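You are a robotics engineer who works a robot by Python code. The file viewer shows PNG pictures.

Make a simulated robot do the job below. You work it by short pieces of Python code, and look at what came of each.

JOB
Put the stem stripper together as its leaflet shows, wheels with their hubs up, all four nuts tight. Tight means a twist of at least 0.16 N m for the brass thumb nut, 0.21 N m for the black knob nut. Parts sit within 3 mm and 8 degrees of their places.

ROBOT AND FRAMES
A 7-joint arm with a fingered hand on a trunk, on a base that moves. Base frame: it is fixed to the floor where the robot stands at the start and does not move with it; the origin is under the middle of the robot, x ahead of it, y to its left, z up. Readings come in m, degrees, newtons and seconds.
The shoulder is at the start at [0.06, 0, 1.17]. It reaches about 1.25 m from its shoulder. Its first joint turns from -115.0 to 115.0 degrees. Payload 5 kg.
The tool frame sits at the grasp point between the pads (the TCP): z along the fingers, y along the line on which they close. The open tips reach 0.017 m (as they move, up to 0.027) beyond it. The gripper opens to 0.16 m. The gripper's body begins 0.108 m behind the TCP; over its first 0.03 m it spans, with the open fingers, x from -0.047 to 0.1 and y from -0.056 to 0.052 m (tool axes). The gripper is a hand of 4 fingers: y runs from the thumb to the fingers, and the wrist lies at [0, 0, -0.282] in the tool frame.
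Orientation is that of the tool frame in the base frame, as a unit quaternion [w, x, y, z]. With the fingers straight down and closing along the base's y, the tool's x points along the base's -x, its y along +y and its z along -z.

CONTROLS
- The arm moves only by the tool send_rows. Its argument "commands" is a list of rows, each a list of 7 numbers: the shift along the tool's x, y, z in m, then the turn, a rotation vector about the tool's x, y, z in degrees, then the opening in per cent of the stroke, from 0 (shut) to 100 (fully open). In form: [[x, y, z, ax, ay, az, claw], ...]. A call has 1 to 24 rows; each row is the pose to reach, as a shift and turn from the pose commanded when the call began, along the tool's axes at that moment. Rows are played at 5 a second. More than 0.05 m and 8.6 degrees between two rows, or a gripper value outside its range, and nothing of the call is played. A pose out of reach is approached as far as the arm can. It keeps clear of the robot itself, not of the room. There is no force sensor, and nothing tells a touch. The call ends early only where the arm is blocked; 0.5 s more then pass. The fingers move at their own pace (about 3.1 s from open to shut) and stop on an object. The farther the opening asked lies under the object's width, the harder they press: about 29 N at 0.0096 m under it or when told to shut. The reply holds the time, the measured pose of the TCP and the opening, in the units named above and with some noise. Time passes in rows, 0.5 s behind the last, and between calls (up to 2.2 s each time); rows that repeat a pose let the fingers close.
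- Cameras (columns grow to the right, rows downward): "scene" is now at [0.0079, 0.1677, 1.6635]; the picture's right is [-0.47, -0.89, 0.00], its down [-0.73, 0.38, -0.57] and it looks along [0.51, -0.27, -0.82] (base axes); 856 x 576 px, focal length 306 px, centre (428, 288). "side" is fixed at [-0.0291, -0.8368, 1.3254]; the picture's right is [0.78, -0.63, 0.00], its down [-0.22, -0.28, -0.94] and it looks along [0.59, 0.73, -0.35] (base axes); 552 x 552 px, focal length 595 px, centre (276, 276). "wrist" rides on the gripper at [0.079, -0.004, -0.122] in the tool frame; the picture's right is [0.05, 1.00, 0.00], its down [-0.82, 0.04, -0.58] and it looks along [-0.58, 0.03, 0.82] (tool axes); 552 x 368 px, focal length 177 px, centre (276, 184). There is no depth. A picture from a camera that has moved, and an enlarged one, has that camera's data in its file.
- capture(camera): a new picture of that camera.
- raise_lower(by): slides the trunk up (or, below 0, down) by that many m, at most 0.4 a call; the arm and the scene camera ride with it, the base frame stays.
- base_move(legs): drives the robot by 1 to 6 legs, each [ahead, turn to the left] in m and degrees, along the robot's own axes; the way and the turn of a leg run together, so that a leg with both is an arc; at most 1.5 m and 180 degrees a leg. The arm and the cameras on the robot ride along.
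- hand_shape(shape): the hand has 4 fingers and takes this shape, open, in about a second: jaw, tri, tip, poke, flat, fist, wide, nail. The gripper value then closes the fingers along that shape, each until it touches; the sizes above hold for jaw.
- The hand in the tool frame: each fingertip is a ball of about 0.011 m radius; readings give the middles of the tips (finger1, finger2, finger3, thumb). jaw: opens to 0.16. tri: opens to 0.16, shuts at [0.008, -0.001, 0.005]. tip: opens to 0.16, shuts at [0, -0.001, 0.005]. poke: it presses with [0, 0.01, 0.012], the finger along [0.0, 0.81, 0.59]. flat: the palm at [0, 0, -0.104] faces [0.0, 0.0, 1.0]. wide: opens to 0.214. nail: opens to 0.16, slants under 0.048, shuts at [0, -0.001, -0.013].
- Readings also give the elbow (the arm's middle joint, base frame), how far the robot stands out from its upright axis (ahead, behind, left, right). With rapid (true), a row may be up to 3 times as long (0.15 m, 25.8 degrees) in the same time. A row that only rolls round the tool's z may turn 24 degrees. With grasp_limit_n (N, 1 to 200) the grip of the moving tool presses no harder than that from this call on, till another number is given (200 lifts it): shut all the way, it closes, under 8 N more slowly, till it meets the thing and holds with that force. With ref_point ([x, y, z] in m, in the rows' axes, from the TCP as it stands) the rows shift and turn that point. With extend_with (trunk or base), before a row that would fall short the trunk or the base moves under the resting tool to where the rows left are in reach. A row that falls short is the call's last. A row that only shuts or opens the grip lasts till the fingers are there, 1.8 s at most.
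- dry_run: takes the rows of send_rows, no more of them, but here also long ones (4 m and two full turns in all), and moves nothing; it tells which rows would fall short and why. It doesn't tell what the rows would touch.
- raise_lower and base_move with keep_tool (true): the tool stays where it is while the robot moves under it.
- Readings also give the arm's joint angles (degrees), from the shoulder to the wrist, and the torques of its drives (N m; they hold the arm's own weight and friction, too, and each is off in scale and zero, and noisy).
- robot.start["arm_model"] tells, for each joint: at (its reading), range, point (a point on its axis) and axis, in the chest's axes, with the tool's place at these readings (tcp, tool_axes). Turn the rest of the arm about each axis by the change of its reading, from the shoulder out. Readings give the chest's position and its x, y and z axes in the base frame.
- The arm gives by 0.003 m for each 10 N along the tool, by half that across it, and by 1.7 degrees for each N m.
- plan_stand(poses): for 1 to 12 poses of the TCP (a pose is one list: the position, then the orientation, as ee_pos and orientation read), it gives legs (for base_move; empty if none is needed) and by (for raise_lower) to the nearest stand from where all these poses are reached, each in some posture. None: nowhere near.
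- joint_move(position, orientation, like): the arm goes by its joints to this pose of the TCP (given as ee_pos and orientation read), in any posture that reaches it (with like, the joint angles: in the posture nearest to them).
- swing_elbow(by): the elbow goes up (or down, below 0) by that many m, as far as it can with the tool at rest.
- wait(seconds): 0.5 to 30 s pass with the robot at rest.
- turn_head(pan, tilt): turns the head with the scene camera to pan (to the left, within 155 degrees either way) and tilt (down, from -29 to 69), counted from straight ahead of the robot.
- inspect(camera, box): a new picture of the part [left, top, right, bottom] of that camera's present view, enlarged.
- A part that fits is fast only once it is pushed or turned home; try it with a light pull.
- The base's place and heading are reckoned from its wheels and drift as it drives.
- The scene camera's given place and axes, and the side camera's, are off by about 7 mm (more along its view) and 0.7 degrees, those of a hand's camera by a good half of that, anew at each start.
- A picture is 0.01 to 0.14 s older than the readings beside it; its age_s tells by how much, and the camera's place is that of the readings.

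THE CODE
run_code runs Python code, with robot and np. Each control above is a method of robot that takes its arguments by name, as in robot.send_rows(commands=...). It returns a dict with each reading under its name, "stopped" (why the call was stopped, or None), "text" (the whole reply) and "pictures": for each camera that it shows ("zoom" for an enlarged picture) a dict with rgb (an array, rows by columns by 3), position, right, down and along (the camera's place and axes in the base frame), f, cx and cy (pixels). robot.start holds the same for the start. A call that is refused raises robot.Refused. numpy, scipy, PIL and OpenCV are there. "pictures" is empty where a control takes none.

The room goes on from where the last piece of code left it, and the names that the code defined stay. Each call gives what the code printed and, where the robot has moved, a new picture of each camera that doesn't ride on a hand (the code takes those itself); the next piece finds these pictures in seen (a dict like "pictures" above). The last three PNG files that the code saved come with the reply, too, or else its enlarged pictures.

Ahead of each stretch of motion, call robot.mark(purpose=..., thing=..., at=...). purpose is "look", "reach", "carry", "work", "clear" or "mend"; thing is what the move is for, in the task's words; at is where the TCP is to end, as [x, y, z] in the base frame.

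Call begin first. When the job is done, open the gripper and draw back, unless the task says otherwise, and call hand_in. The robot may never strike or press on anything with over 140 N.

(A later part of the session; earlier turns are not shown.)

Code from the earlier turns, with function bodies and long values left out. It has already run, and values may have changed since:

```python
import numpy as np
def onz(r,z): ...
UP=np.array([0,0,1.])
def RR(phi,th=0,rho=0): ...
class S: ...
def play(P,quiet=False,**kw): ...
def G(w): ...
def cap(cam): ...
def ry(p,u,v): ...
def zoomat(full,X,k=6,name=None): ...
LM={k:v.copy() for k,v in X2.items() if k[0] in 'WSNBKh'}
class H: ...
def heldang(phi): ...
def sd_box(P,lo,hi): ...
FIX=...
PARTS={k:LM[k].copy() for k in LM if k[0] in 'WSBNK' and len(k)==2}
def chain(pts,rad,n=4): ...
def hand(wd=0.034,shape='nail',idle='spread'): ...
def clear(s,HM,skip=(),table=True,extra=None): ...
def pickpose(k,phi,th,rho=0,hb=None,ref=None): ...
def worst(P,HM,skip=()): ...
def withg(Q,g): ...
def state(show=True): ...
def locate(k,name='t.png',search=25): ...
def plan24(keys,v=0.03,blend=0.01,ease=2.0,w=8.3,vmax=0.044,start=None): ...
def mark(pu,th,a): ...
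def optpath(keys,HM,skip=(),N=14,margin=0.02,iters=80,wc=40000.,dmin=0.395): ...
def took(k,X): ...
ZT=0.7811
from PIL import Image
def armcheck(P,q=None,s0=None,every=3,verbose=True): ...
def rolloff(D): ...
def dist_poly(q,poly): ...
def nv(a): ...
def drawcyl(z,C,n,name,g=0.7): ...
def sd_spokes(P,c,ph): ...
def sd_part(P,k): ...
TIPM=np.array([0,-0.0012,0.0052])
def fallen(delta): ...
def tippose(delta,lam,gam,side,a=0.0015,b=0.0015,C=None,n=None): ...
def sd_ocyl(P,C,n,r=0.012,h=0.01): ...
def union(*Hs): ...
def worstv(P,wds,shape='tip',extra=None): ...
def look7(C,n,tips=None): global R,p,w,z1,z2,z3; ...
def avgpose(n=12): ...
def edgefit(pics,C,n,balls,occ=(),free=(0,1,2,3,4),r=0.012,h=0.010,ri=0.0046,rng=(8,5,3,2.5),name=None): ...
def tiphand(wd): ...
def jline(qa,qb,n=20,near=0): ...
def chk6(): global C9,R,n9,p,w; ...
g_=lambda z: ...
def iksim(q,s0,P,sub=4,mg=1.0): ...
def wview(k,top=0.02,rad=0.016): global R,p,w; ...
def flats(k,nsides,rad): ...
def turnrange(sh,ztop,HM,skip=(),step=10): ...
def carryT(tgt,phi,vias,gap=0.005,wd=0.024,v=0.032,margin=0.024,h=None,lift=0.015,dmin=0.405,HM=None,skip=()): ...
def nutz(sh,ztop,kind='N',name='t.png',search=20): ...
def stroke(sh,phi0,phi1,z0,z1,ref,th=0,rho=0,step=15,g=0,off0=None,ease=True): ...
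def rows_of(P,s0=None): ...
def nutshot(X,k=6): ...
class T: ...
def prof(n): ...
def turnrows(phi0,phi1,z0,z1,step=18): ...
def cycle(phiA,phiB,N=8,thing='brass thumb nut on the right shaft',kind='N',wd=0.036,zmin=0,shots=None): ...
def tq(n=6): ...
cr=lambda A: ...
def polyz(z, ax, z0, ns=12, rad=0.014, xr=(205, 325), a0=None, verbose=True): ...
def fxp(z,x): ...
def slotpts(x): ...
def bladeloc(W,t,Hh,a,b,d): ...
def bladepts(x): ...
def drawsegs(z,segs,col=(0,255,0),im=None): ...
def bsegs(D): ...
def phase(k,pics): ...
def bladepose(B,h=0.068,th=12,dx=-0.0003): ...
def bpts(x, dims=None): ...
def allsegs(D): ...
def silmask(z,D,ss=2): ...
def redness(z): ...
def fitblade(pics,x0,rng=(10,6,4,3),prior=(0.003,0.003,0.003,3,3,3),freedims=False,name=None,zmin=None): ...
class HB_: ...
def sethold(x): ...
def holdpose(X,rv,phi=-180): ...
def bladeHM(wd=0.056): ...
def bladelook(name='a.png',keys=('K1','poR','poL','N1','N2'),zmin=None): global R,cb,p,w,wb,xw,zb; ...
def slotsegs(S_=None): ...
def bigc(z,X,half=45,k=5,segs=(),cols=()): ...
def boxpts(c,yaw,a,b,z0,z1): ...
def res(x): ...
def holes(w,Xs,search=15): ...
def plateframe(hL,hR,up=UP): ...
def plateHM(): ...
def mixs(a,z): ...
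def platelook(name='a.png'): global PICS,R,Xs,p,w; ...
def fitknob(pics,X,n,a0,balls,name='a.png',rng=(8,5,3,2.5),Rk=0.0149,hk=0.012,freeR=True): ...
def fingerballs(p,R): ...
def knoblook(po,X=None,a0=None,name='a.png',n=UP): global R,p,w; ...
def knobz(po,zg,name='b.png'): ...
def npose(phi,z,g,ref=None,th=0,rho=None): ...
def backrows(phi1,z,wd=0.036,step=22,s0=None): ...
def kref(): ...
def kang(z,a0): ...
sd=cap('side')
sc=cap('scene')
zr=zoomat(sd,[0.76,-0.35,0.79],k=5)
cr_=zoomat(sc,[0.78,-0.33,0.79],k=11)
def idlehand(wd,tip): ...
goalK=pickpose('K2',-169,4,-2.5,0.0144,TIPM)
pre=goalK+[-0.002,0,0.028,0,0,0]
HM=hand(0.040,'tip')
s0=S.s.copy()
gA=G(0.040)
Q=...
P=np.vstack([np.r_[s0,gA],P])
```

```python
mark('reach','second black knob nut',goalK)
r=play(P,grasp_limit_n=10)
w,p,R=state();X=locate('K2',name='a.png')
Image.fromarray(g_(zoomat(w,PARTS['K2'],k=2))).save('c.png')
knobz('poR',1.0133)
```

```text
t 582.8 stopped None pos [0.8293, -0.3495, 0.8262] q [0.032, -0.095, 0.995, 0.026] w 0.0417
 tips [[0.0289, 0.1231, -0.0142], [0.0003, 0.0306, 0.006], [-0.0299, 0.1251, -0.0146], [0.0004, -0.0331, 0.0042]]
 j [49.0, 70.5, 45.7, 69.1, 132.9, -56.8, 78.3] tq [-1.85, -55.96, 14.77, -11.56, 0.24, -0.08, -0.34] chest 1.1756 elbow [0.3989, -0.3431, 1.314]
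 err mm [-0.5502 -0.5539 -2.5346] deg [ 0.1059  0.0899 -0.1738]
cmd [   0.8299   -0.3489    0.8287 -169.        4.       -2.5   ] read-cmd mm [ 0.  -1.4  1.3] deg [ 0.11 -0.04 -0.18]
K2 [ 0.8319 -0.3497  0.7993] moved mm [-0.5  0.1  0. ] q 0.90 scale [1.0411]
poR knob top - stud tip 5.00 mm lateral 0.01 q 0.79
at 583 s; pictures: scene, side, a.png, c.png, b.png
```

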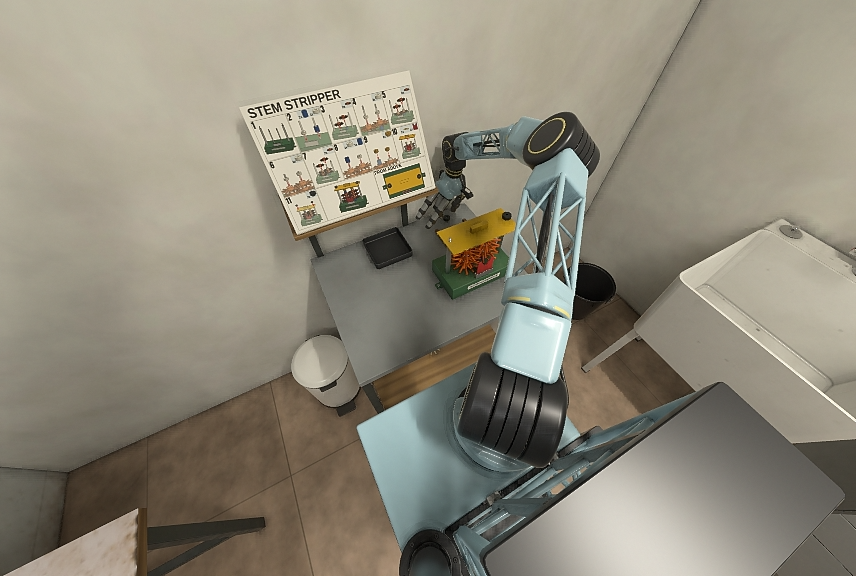

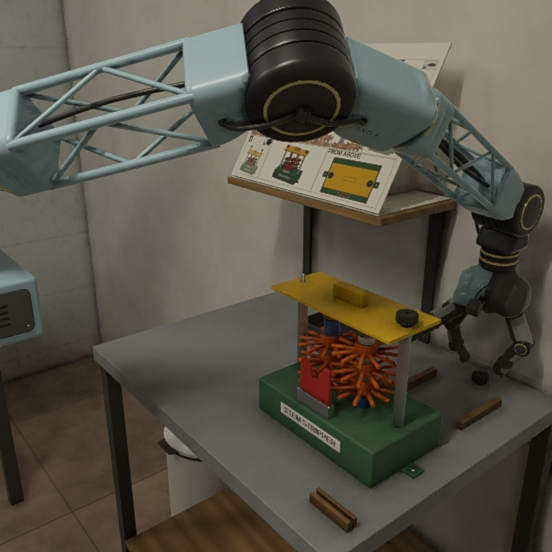

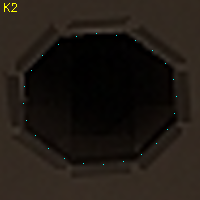

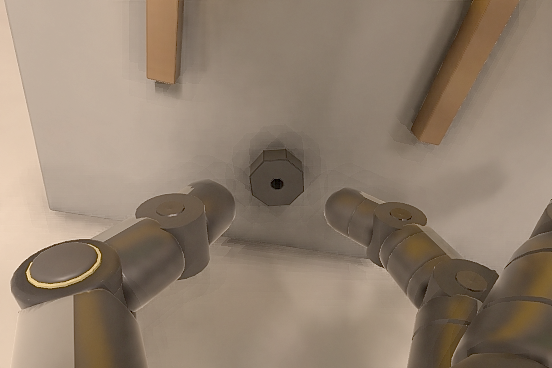

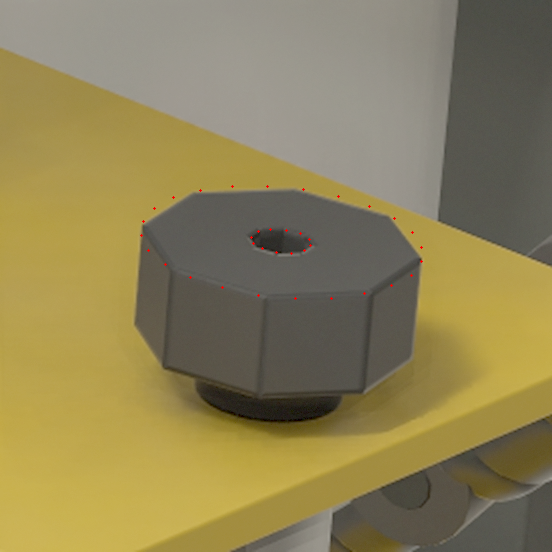

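```python
PARTS['K2']=np.array([0.8321,-0.3497,0.7993])
goal=pickpose('K2',-168,4,-2.5,0.0144,TIPM);goal[:3]-=0.4*S.ep*[1,1,0]
P=np.array([np.r_[goal+[-0.07*z,0,z,0,0,0],G(0.040)] for z in(0.02,0.009,0.003,0.0)]+[np.r_[goal,0]]*3+[np.r_[goal+[-0.1*z,0,z,0,0,0],0] for z in(0.005,0.013,0.02)])
mark('reach','second black knob nut',goal)
r=play(P,grasp_limit_n=10)
Xe=PARTS['K2']+[-0.002,0,0.02]
Y,nn,a=knoblook('poL',X=Xe,a0=-167)
```

```text
t 586.6 stopped None pos [0.8295, -0.3494, 0.8192] q [0.032, -0.106, 0.994, 0.025] w 0.024
 tips [[0.0299, 0.103, 0.002], [-0.0005, 0.0226, 0.006], [-0.0302, 0.0975, 0.0043], [-0.0001, -0.0236, 0.0041]]
 j [49.0, 71.1, 45.6, 69.1, 132.4, -56.4, 77.5] tq [-2.53, -56.44, 15.28, -11.73, 0.4, -0.14, -0.42] chest 1.1756 elbow [0.402, -0.3428, 1.3079]
 err mm [-0.0306 -0.8476 -1.5346] deg [-0.0467  0.0431  0.0866]
knob top [ 0.8298 -0.3486  0.8192] tilt [-0.4   1.08] flat normal 14.2 R,h [14.77 12.02] inl 0.88
top - stud mm [ 278.26 -158.24 -189.12] bottom [ 277.92 -158.37 -207.12] in tool [0.     0.0002 0.0012]
at 587 s; pictures: scene, side, a.png
```

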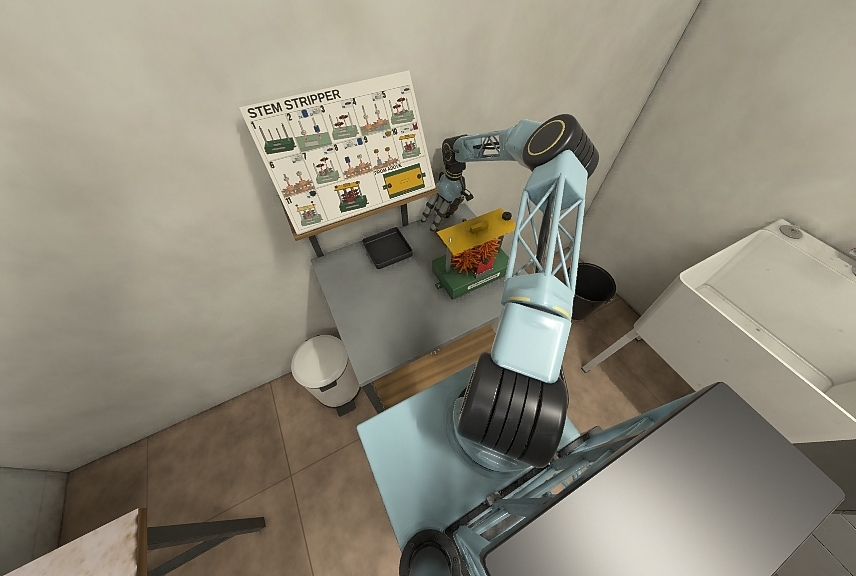

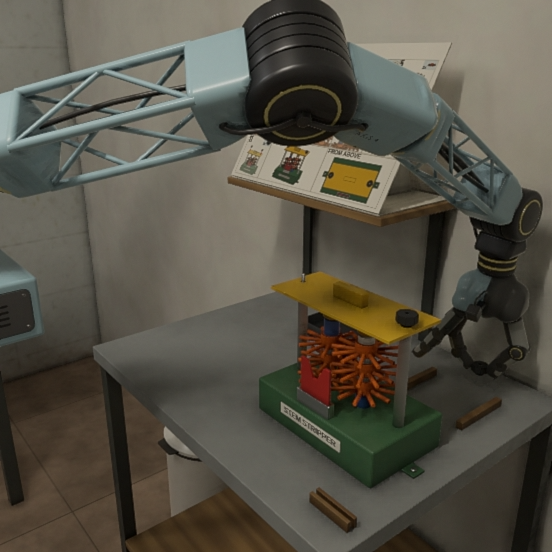

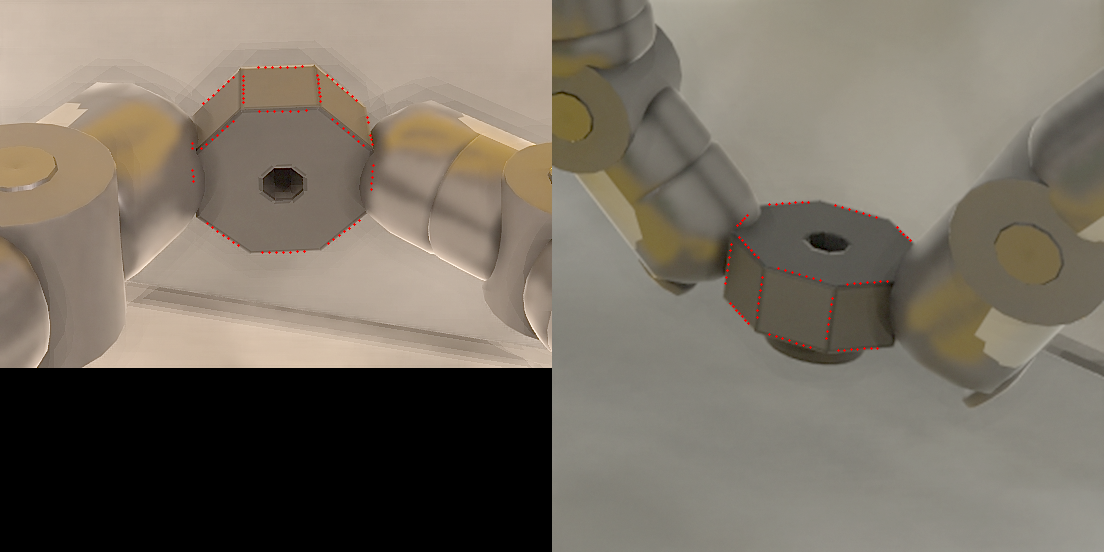

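```python
took('K2',Y);n_=nn*0.7+UP*0.3;H.n=R.T@(n_/np.linalg.norm(n_));print(H.p,H.n,heldang(-105))
goal,P=carryT(LM['poL'],-105,[[0.78,-0.36,0.93,-155,4,-2.5],[0.67,-0.335,1.05,-135,4,-2.5],[0.58,-0.25,1.07,-115,4,-2.5]],gap=0.005,v=0.031,margin=0.028)
print(P.round(3))
T.ax=LM['poL'][:2].copy();T.ref=np.array([0,-0.0009,0.002])
for pe in(-263,):
    Q1=turnrows(-105,pe,1.018,1.018);B=backrows(-38,1.018,s0=Q1[-1]);Q2=turnrows(-38,pe,1.018,1.018)
    qq=armcheck(np.vstack([P,Q1]+[B,Q2]*6));n0=len(P)+len(Q1);print(qq[n0-1].round(0),qq[n0+len(B)-1].round(0))
    worst(B,hand(0.038,'tip'),skip=('poL',));worst(Q2,tiphand(0.024),skip=('poL',))
```

```text
[0.     0.0002 0.0012] [-0.0843  0.0479 -0.9953] [ 4.8385 -2.7538]
rows 16 worst [('wall', 20, 'palm', 0.0), ('plate', 21, 'f1', 0.0), ('plate2', 27, 'f1', 7.7), ('poL', 27, 'part', 15.0), ('shelf', 27, 'f3', 7.3)]
 arm: [('wall', 71, 0), ('shelf', 96, 0), ('leaf', 99, 0), ('plate2', 151, 0)] end q [ 80.  45.  76. 119. 134. -59.  35.] elbow [ 0.16 -0.35  1.52] limit margin [32. 63. 70. 28. 25. 37. 95.] min|j6| 57 max step 7
[[   0.83    -0.349    0.828 -168.       4.      -2.5      0.   ]
 [   0.823   -0.35     0.847 -165.537    4.185   -3.231    0.   ]
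 [   0.809   -0.354    0.874 -159.852    4.606   -4.91     0.   ]
 [   0.795   -0.357    0.9   -154.121    5.012   -6.573    0.   ]
 [   0.78    -0.359    0.927 -148.407    5.386   -8.172    0.   ]
 [   0.765   -0.359    0.953 -142.745    5.71    -9.641    0.   ]
 [   0.748   -0.358    0.978 -137.209    5.964  -10.902    0.   ]
 [   0.73    -0.351    1.002 -132.072    6.082  -11.75     0.   ]
 [   0.711   -0.338    1.021 -127.794    6.003  -11.865    0.   ]
 [   0.689   -0.321    1.034 -124.089    5.875  -11.324    0.   ]
 [   0.668   -0.302    1.044 -120.727    5.741  -10.378    0.   ]
 [   0.646   -0.282    1.05  -117.593    5.597   -9.182    0.   ]
 [   0.624   -0.261    1.054 -114.598    5.455   -7.8      0.   ]
 [   0.602   -0.24     1.056 -111.682    5.3     -6.326    0.   ]
 [   0.58    -0.219    1.057 -108.798    5.118   -4.807    0.   ]
 [   0.559   -0.198    1.054 -105.967    4.912   -3.279    0.   ]
 [   0.552   -0.191    1.039 -105.       4.838   -2.754    0.   ]
 [   0.552   -0.191    1.035 -105.       4.838   -2.754    0.   ]
 [   0.552   -0.191    1.033 -105.       4.838   -2.754    0.   ]
 [   0.552   -0.191    1.032 -105.       4.838   -2.754    0.   ]]
 arm: [('wall', 71, 0), ('shelf', 96, 0), ('leaf', 99, 0), ('plate2', 151, 0)] end q [ 55.  23.  38. 123. 159. -39. 171.] elbow [ 0.21 -0.17  1.63] limit margin [32. 40. 64. 24.  4. 37.  1.] min|j6| 39 max step 18
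[ 53.  22.  37. 123. 160. -39. 170.] [ 79.  54.  83. 122. 118. -68. -18.]
rows 13 worst [('plate2', 7, 'thumb', 0.0), ('shelf', 14, 'f3', 0.7), ('handle', 23, 'thumb', 4.7), ('leaf', 29, 'f3', 1.3), ('N1', 36, 'thumb', 4.7)]
rows 14 worst [('plate2', 7, 'thumb', 0.0), ('shelf', 14, 'f3', 12.0), ('handle', 28, 'f1', 0.0), ('leaf', 29, 'f3', 11.7), ('N1', 39, 'thumb', 7.7)]
at 587 s; pictures: none, as the robot has not moved
```

```python
mark('carry','second black knob nut',goal)
r=play(P)
Y,nn,a=knoblook('poL',a0=-103)
Y2,nn2,a=knoblook('poL',a0=a,name=None)
z=zoomat(cap('side'),LM['poL']+[0,0,0.005],k=14);Image.fromarray(drawsegs(z,[(LM['poL']+[0,0,0.03],LM['poL']-[0,0,0.012])])).save('b.png')
```

```text
t 591.0 stopped None pos [0.5513, -0.1901, 1.0321] q [0.019, -0.607, 0.793, 0.044] w 0.024
 tips [[0.0299, 0.103, 0.002], [-0.0005, 0.0226, 0.006], [-0.0302, 0.0975, 0.0043], [-0.0001, -0.0236, 0.0041]]
 j [79.9, 45.7, 75.9, 119.4, 133.4, -59.5, 35.5] tq [-1.67, -33.38, 15.44, -11.0, 0.3, -0.2, -0.34] chest 1.1758 elbow [0.1656, -0.3499, 1.5173]
 err mm [-0.4494  0.4151 -0.3871] deg [-0.0594 -0.0516 -0.2537]
knob top [ 0.5518 -0.19    1.031 ] tilt [-0.28 -0.27] flat normal 33.6 R,h [14.77 12.22] inl 0.91
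top - stud mm [ 0.32  0.32 22.68] bottom [0.4  0.24 4.69] in tool [-0.0003  0.0002  0.0014]
knob top [ 0.5518 -0.19    1.031 ] tilt [-0.35 -0.31] flat normal 34.0 R,h [14.79 12.18] inl 0.87
top - stud mm [ 0.31  0.36 22.66] bottom [0.41 0.25 4.66] in tool [-0.0003  0.0002  0.0014]
at 591 s; pictures: scene, side, a.png, b.png
```

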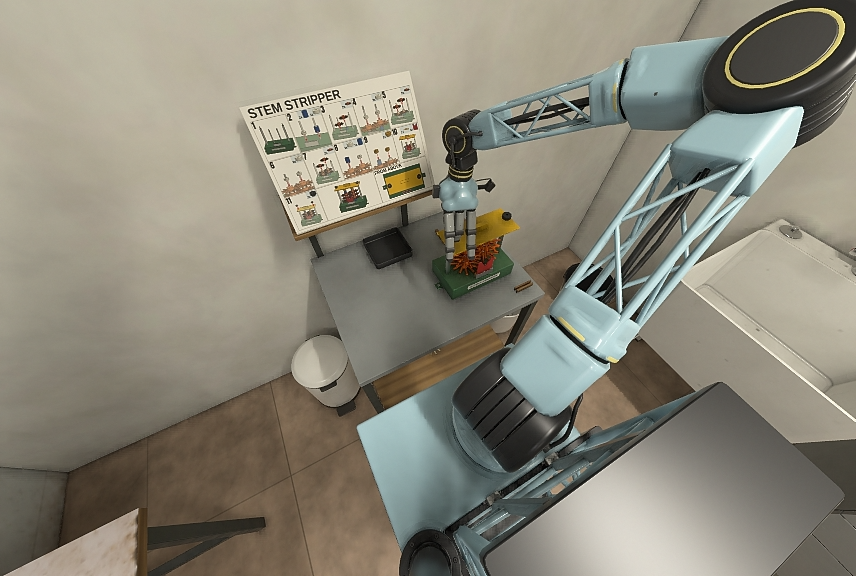

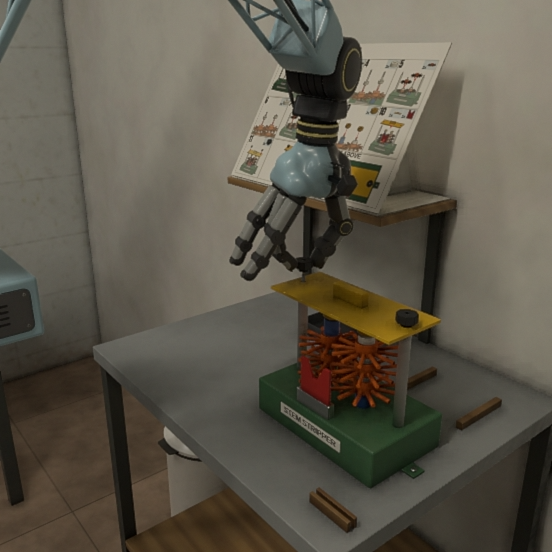

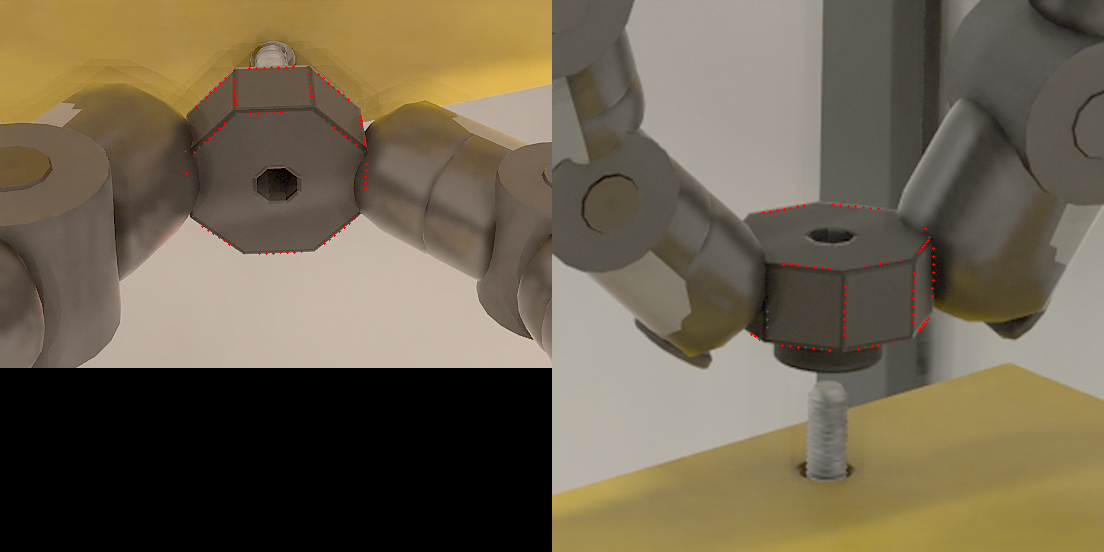

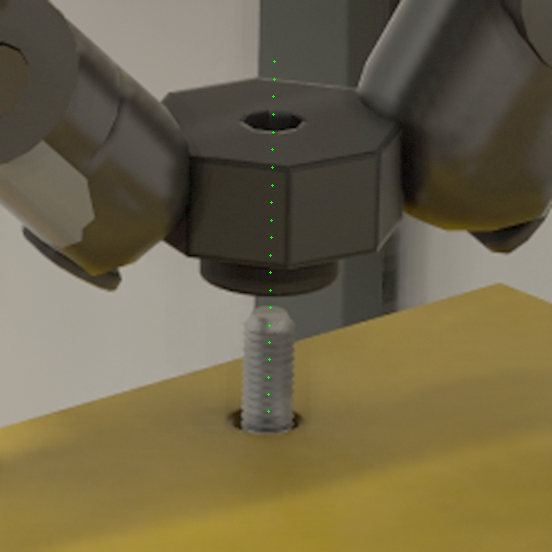

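```python
s0=np.r_[S.s,0];s0[:2]-=[0.00015,0.0001]
P=np.array([s0-[0,0,z,0,0,0,0] for z in(0.0015,0.004,0.007,0.0105,0.013,0.0139)])
mark('carry','second black knob nut',P[-1])
r=play(P)
z1=knobz('poL',LM['poL'][2]+0.009)
```

```text
t 592.3 stopped None pos [0.5515, -0.1915, 1.0193] q [0.019, -0.607, 0.793, 0.044] w 0.0239
 tips [[0.0299, 0.103, 0.002], [0.0002, 0.0212, 0.0058], [-0.0302, 0.0975, 0.0043], [-0.0001, -0.0236, 0.0041]]
 j [79.1, 46.4, 74.5, 119.9, 132.2, -58.4, 36.2] tq [-2.11, -33.33, 15.73, -9.49, 0.64, -0.38, -0.36] chest 1.1758 elbow [0.1696, -0.3539, 1.5118]
 err mm [-0.0994 -0.8849  0.7129] deg [-0.0594 -0.0516 -0.2537]
poL knob top - stud tip 9.09 mm lateral 0.07 q 0.93
at 592 s; pictures: scene, side, b.png
```

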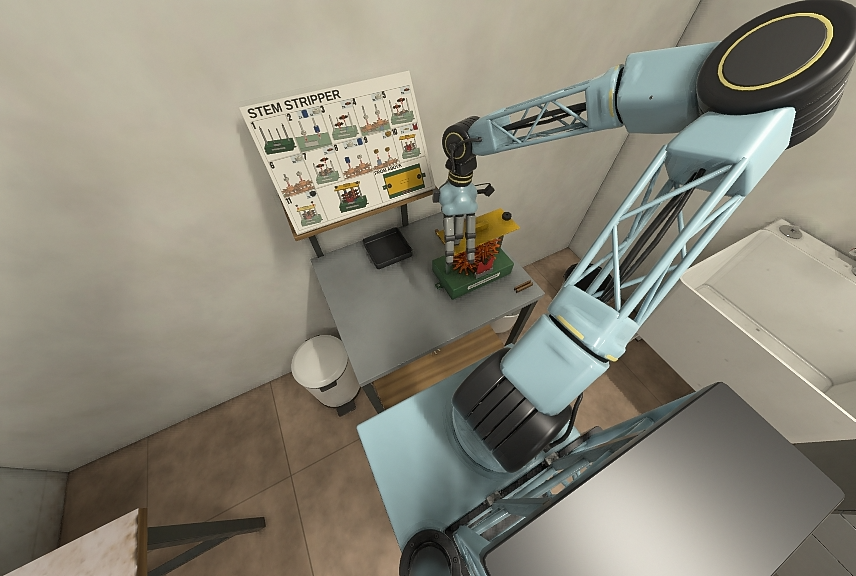

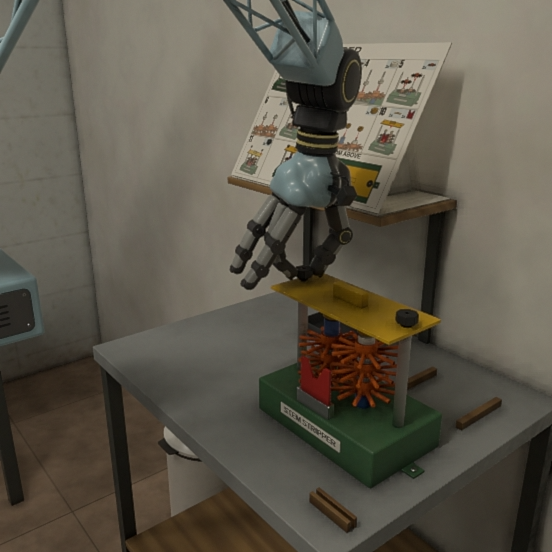

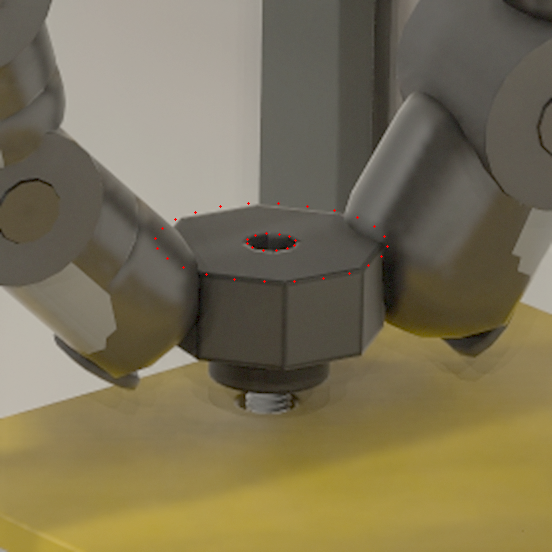

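```python
T.ax=LM['poL'][:2].copy();T.z=z1
ref=RR(*S.s[3:6]).T@(np.r_[T.ax,T.z]-S.s[:3]);print(ref)
n=int(np.ceil(155/18+1));Q=np.array([npose(-105-155*a,T.z-0.0004*a,0,ref,S.s[4],S.s[5]) for a in prof(n)])
worst(Q,tiphand(0.024),skip=('poL',));qq=armcheck(Q);dr=robot.dry_run(commands=rows_of(Q))['text'];print(dr)
assert 'every row is in reach' in dr
mark('work','black knob nut on the left post',Q[-1])
r=play(Q,rapid=True);print(r["joints allow a turn about the tool's z of"])
z1=knobz('poL',T.z-0.0004)
Image.fromarray(g_(zoomat(cap('wrist'),np.r_[T.ax,z1],k=5))).save('a.png')
```

```text
[-0.0001  0.0001  0.0012]
rows 10 worst [('plate2', 5, 'thumb', 9.0), ('shelf', 14, 'f3', 8.7), ('handle', 25, 'thumb', 3.0), ('leaf', 30, 'f3', 8.0), ('N1', 37, 'thumb', 4.0)]
 arm: [('leaf', 208, 0), ('shelf', 233, 0), ('handle', 254, 0), ('poL', 262, 0)] end q [ 43.  19.  27. 126. 159. -34. 169.] elbow [ 0.22 -0.12  1.64] limit margin [33. 37. 74. 21.  5. 59.  3.] min|j6| 34 max step 17
every row is in reach
fingertips at the last pose, as now bent (base frame): [[0.647, -0.143, 1.018], [0.572, -0.187, 1.012], [0.653, -0.203, 1.021], [0.528, -0.195, 1.012]]
t 594.6 stopped None pos [0.5508, -0.1904, 1.017] q [0.046, 0.641, 0.766, -0.008] w 0.0239
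 tips [[0.0297, 0.1023, 0.0013], [0.0003, 0.0217, 0.0063], [-0.0302, 0.0975, 0.0043], [-0.0001, -0.0236, 0.0041]]
 j [49.6, 20.5, 34.4, 125.4, 154.8, -35.3, 172.8] tq [-1.27, -30.67, 6.53, -13.45, -0.08, 0.11, -0.43] chest 1.1754 elbow [0.2115, -0.1421, 1.6299]
 err mm [-0.4802 -0.2511 -1.1871] deg [0.1924 0.1017 0.0396]
[0.0, -360.0]
poL knob top - stud tip 8.69 mm lateral 0.08 q 0.85
at 595 s; pictures: scene, side, b.png, a.png
```

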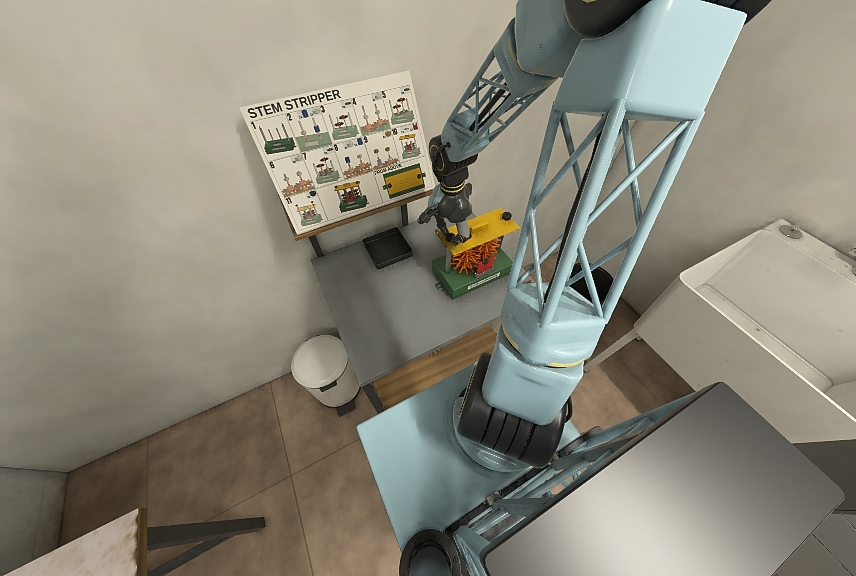

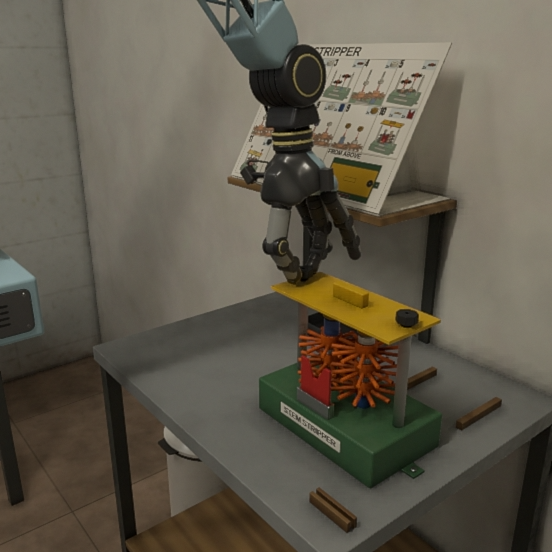

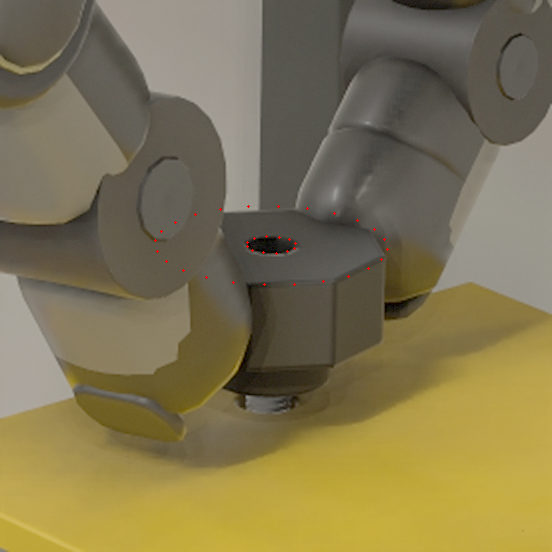

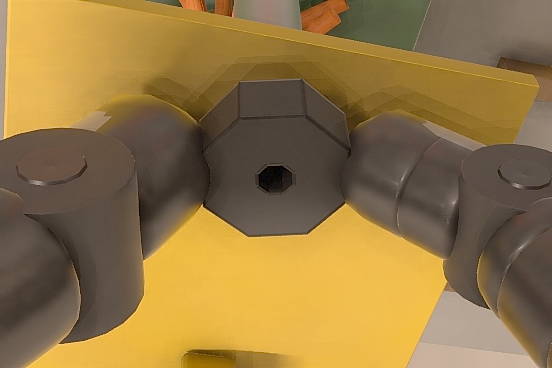

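```python
T.z=z1;kref();B=backrows(-35,T.z,0.038);Q2=turnrows(-35,-260,T.z,T.z)
worst(B,hand(0.038,'tip'),skip=('poL',));worst(turnrows(-35,-260,1.0143,1.0143),tiphand(0.024),skip=('poL',));armcheck(np.vstack([B,Q2]))
sh_=[]
for i in range(5):
    kref();cycle(-35,-260,thing='black knob nut on the left post',wd=0.038,shots=sh_);zm=knobz('poL',T.z);print('expected %.2f'%((T.z-LM['poL'][2])*1000))
    if abs(zm-T.z)>0.0004: break
    T.z=(T.z+zm)/2
Image.fromarray(np.vstack([np.hstack(sh_[:2]),np.hstack(sh_[-2:])])).save('a.png')
```

```text
rows 13 worst [('plate2', 5, 'thumb', 0.0), ('shelf', 14, 'f3', 0.3), ('handle', 21, 'thumb', 5.0), ('leaf', 30, 'f3', 1.0), ('N1', 33, 'thumb', 4.3)]
rows 14 worst [('plate2', 3, 'thumb', 0.0), ('shelf', 17, 'f3', 12.3), ('handle', 23, 'f1', 0.0), ('leaf', 32, 'f3', 12.0), ('N1', 36, 'thumb', 8.0)]
 arm: [('leaf', 200, 10), ('shelf', 227, 10), ('handle', 256, 12), ('poL', 257, 12)] end q [ 54.  23.  38. 123. 159. -39. 167.] elbow [ 0.21 -0.17  1.63] limit margin [33. 38. 64. 21.  5. 46. -1.] min|j6| 35 max step 20
grip 0.0243 [[0.03, 0.1119, -0.0059], [0.0004, 0.0204, 0.0062], [-0.0305, 0.1121, -0.0047], [0.0, -0.0254, 0.0037]] j [79.1, 53.5, 81.9, 121.8, 118.5, -67.7, -21.2]
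end  0.0243 [[0.0304, 0.0934, 0.0051], [-0.0004, 0.0221, 0.0064], [-0.0302, 0.094, 0.0041], [0.0, -0.0254, 0.0037]] j [52.7, 22.4, 36.1, 123.3, 160.6, -38.1, 166.6] tq [0.01, 0.07, -0.42]
poL knob top - stud tip 8.09 mm lateral 0.08 q 0.82
expected 8.07
grip 0.0232 [[0.0304, 0.1109, -0.0045], [-0.0005, 0.0215, 0.0059], [-0.03, 0.1118, -0.005], [0.0, -0.0254, 0.0037]] j [79.2, 53.6, 82.0, 121.7, 118.6, -67.8, -21.0]
end  0.0235 [[0.0297, 0.1014, 0.0022], [-0.0005, 0.0215, 0.0059], [-0.0297, 0.095, 0.004], [0.0, -0.0254, 0.0037]] j [52.3, 22.4, 35.9, 123.1, 160.1, -38.4, 167.3] tq [-0.05, 0.79, -0.37]
poL knob top - stud tip 7.46 mm lateral 0.08 q 0.86
expected 7.45
grip 0.0224 [[0.0299, 0.111, -0.0036], [-0.0005, 0.0215, 0.0059], [-0.03, 0.111, -0.0041], [0.0, -0.0254, 0.0037]] j [79.2, 54.0, 82.2, 121.8, 118.3, -68.1, -20.7]
end  0.022 [[0.0304, 0.0956, 0.0054], [0.0003, 0.022, 0.0063], [-0.03, 0.0936, 0.0041], [0.001, -0.0246, 0.0037]] j [53.2, 22.6, 36.6, 123.3, 160.2, -38.1, 167.1] tq [0.05, 0.65, -0.55]
poL knob top - stud tip 6.81 mm lateral 0.05 q 0.85
expected 6.83
grip 0.0224 [[0.0297, 0.1101, -0.0036], [0.0007, 0.0212, 0.0057], [-0.0303, 0.1111, -0.0035], [-0.0009, -0.0246, 0.0042]] j [79.3, 54.1, 82.2, 121.8, 118.0, -67.9, -20.9]
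end  0.0222 [[0.0306, 0.0944, 0.0036], [-0.0003, 0.0211, 0.0076], [-0.0302, 0.0946, 0.0039], [-0.0009, -0.0246, 0.0042]] j [52.6, 22.4, 36.2, 123.2, 160.1, -38.4, 167.3] tq [0.06, 0.22, -0.55]
poL knob top - stud tip 6.22 mm lateral 0.00 q 0.86
expected 6.20
grip 0.0221 [[0.0297, 0.1107, -0.0038], [0.0006, 0.021, 0.0063], [-0.0294, 0.1123, -0.005], [-0.0009, -0.0246, 0.0042]] j [79.2, 54.3, 82.4, 121.8, 117.8, -68.2, -20.6]
end  0.0212 [[0.0298, 0.0958, 0.0034], [-0.0003, 0.021, 0.0073], [-0.0306, 0.0991, 0.003], [-0.0009, -0.0246, 0.0042]] j [53.6, 22.7, 37.2, 123.2, 159.8, -38.5, 167.7] tq [-0.33, -0.05, -0.44]
poL knob top - stud tip 5.57 mm lateral 0.07 q 0.86
expected 5.58
at 637 s; pictures: scene, side, b.png, a.png
```

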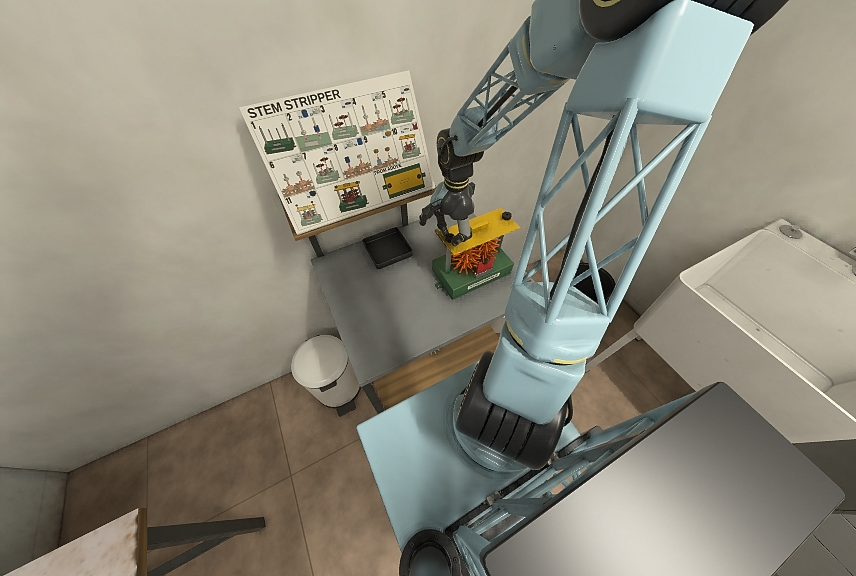

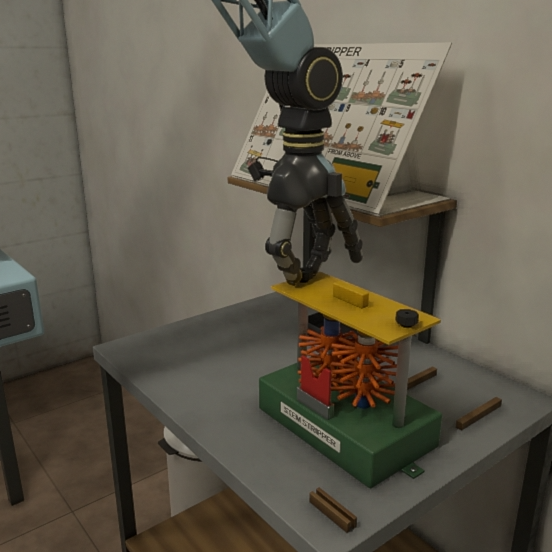

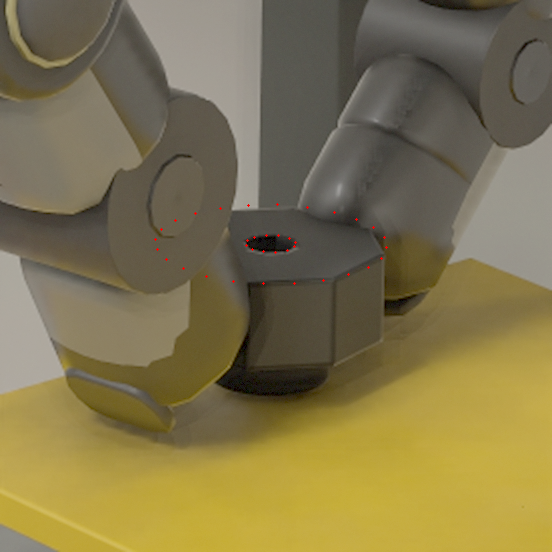

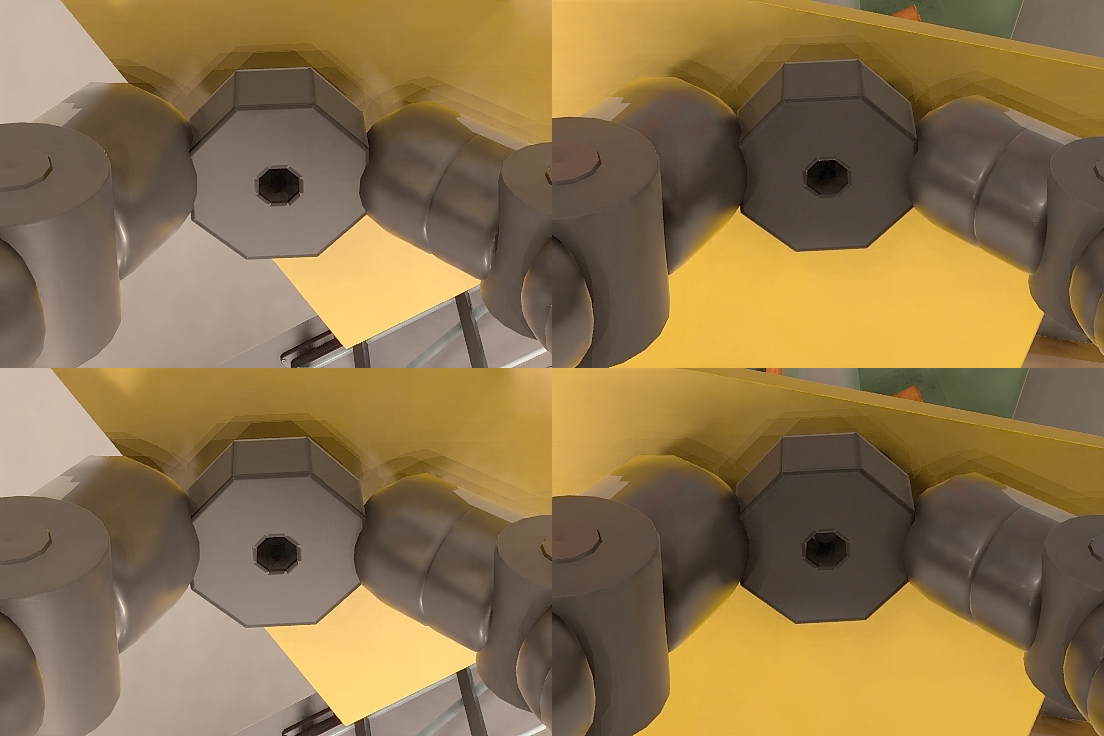

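```python
T.ref=np.array([0,-0.0009,0.0027]);zs_=LM['poL'][2]+0.005
P=backrows(-35,T.z,wd=0.038);P=np.vstack([P,np.r_[P[-1,:6],0]])
fs=[-44,-62,-81,-100,-119,-138,-157,-176,-194,-210,-224,-236,-246,-254,-260]
Q=np.array([npose(f,max(T.z-T.lead*(-35-f)/360,zs_),0) for f in fs])
mark('work','black knob nut on the left post',Q[-1])
r=play(P,rapid=True,grasp_limit_n=18);a=zoomat(cap('wrist'),np.r_[T.ax,T.z],k=6)
r=play(Q,rapid=True);T.z=zs_;b=zoomat(cap('wrist'),np.r_[T.ax,T.z],k=6)
Image.fromarray(np.hstack([g_(a),g_(b)])).save('a.png');knobz('poL',T.z)
for a0 in(-255,-248): kang(b,a0)
w,p,R=state()
```

```text
t 642.3 stopped None pos [0.5519, -0.1912, 1.0156] q [0.016, 0.953, -0.302, -0.003] w 0.023
 tips [[0.0302, 0.112, -0.0039], [-0.0001, 0.0208, 0.0055], [-0.0305, 0.1097, -0.0026], [0.0004, -0.0244, 0.004]]
 j [79.2, 54.4, 82.5, 121.9, 117.6, -68.4, -20.2] tq [-0.58, -35.3, 16.81, -10.21, -0.26, -1.01, -0.39] chest 1.1766 elbow [0.1798, -0.3945, 1.4614]
 err mm [ 0.8704 -0.1938 -1.0065] deg [-0.0089 -0.2701 -0.1622]
t 645.8 stopped None pos [0.5509, -0.1913, 1.015] q [0.01, 0.644, 0.765, 0.015] w 0.0232
 tips [[0.0296, 0.1007, 0.0022], [-0.0001, 0.0208, 0.0055], [-0.03, 0.103, 0.0021], [0.0004, -0.0244, 0.004]]
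 j [56.1, 23.5, 40.3, 123.3, 157.5, -38.8, 169.4] tq [-1.89, -31.99, 7.26, -16.08, -0.09, 0.96, -0.26] chest 1.1763 elbow [0.2107, -0.1742, 1.6196]
 err mm [-1.3845 -1.0932 -1.0277] deg [ 0.2359 -0.0124 -0.1793]
poL knob top - stud tip 4.98 mm lateral 0.06 q 0.85
knob top [ 0.5514 -0.1896  1.014 ] tilt [ 0.85 -0.13] flat normal 15.4 R,h [14.99 10.85] inl 0.93
knob top [ 0.5515 -0.1899  1.0136] tilt [ 0.59 -0.36] flat normal 17.3 R,h [14.98 11.13] inl 0.97
cmd [   0.5523   -0.1902    1.016  -260.        0.       -2.    ] read-cmd mm [-2.  -0.9  0.1] deg [ 0.12 -0.01 -0.18]
at 646 s; pictures: scene, side, a.png, b.png
```

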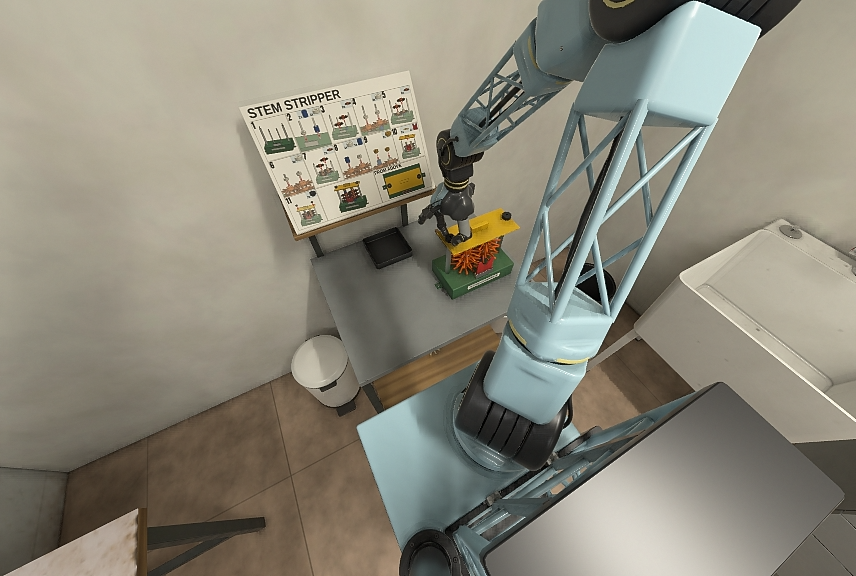

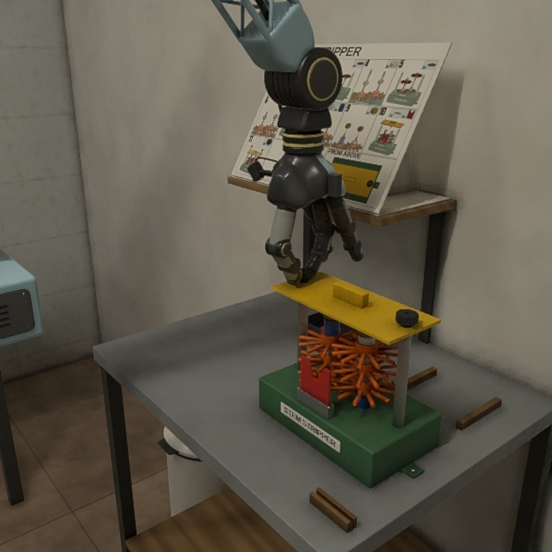

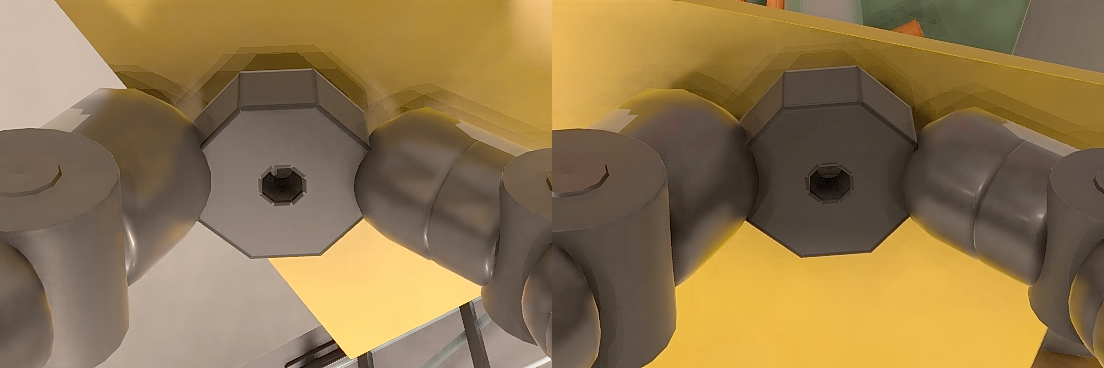

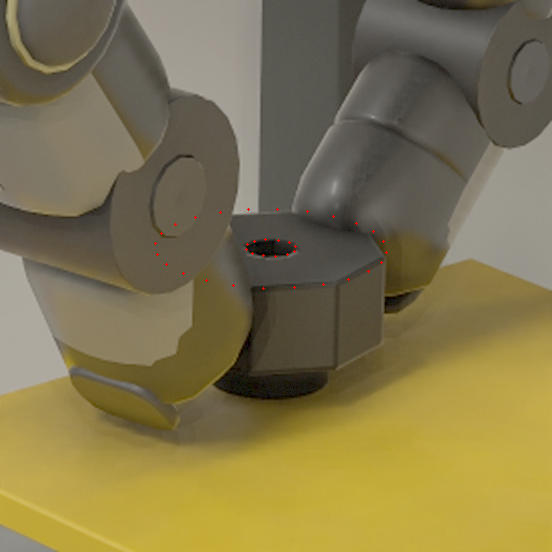

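```python
P=backrows(-208,T.z,wd=0.038,step=20);P=np.vstack([P,np.r_[P[-1,:6],0]]);Q=turnrows(-208,-243,T.z,T.z,step=8)
mark('work','black knob nut on the left post',Q[-1])
r=play(P,rapid=True,grasp_limit_n=18);a=zoomat(cap('wrist'),np.r_[T.ax,T.z],k=6);kang(a,-208)
r=play(Q);b=zoomat(cap('wrist'),np.r_[T.ax,T.z],k=6)
Image.fromarray(np.hstack([g_(a),g_(b)])).save('a.png')
for a0 in(-236,-230): kang(b,a0)
w,p,R=state()
```

```text
t 649.2 stopped None pos [0.5536, -0.1902, 1.0153] q [0.005, 0.24, 0.971, 0.017] w 0.0241
 tips [[0.0301, 0.1109, -0.0044], [-0.0001, 0.0208, 0.0055], [-0.0297, 0.1114, -0.0035], [0.0007, -0.0237, 0.0032]]
 j [66.6, 29.4, 53.9, 122.3, 148.0, -43.5, 125.5] tq [-1.22, -31.06, 9.91, -13.38, 0.07, -0.12, -0.4] chest 1.1767 elbow [0.1983, -0.2309, 1.6004]
 err mm [ 1.7305 -0.5643 -0.7277] deg [-0.0168 -0.0915  0.2316]
knob top [ 0.5502 -0.1898  1.0152] tilt [0.96 1.39] flat normal 17.2 R,h [15.08 10.45] inl 0.96
t 650.8 stopped None pos [0.5533, -0.1903, 1.0155] q [0.009, 0.52, 0.854, 0.017] w 0.0242
 tips [[0.03, 0.0938, 0.0048], [-0.0001, 0.0208, 0.0055], [-0.0304, 0.0942, 0.0041], [0.0007, -0.0237, 0.0032]]
 j [59.7, 25.0, 44.5, 123.1, 155.1, -39.7, 153.8] tq [-1.81, -31.73, 8.07, -13.75, 0.48, 0.0, -0.07] chest 1.1767 elbow [0.2066, -0.1883, 1.6151]
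 err mm [ 1.091  -0.3189 -0.5277] deg [ 0.2091 -0.1178  0.3279]
knob top [ 0.551  -0.1898  1.0137] tilt [ 3.6  -0.22] flat normal 36.8 R,h [15.03 11.45] inl 0.94
knob top [ 0.551  -0.1899  1.0135] tilt [ 3.47 -0.27] flat normal 37.3 R,h [15.02 11.52] inl 0.96
cmd [   0.5522   -0.19      1.016  -243.        0.       -2.    ] read-cmd mm [-0.9 -1.1  0.3] deg [ 0.19 -0.21  0.34]
at 651 s; pictures: scene, side, a.png
```

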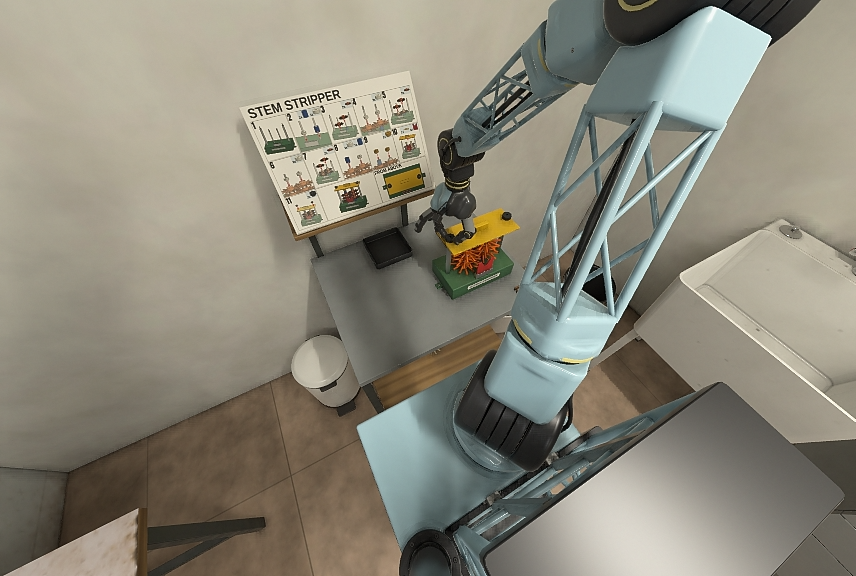

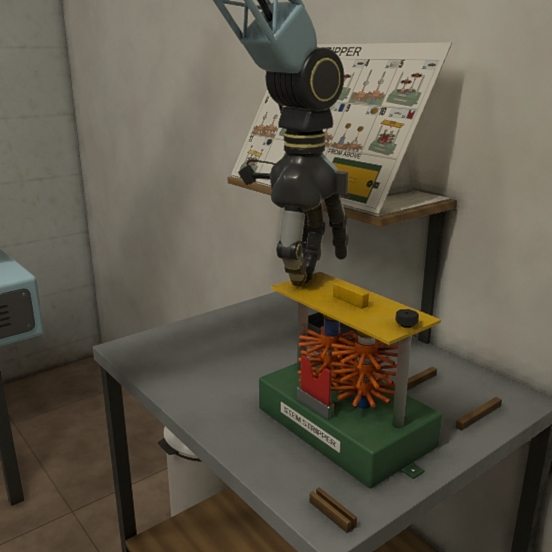

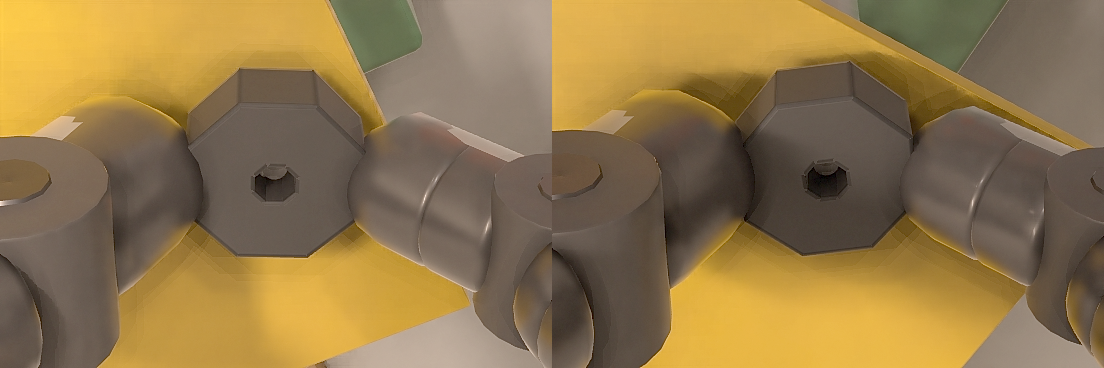

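```python
Q=np.array([npose(f,T.z,0) for f in(-246.5,-250)])
mark('work','black knob nut on the left post',Q[-1])
r=play(Q);b=zoomat(cap('wrist'),np.r_[T.ax,T.z],k=6);kang(b,-238);Image.fromarray(g_(b)).save('a.png')
```

```text
t 651.6 stopped None pos [0.5535, -0.1906, 1.0156] q [0.011, 0.568, 0.823, 0.016] w 0.0242
 tips [[0.03, 0.0938, 0.0048], [-0.0001, 0.0208, 0.0055], [-0.0304, 0.0942, 0.0041], [0.0001, -0.0233, 0.0036]]
 j [58.0, 24.3, 42.5, 123.1, 156.2, -39.2, 159.6] tq [-1.34, -32.63, 7.82, -14.6, 0.38, 0.12, -0.1] chest 1.1767 elbow [0.2085, -0.1823, 1.6171]
 err mm [ 1.2518 -0.5288 -0.4277] deg [ 0.0821 -0.2093  0.7765]
knob top [ 0.5508 -0.1897  1.0131] tilt [ 3.14 -0.6 ] flat normal 33.0 R,h [15.03 11.66] inl 0.96
at 652 s; pictures: scene, side, a.png
```

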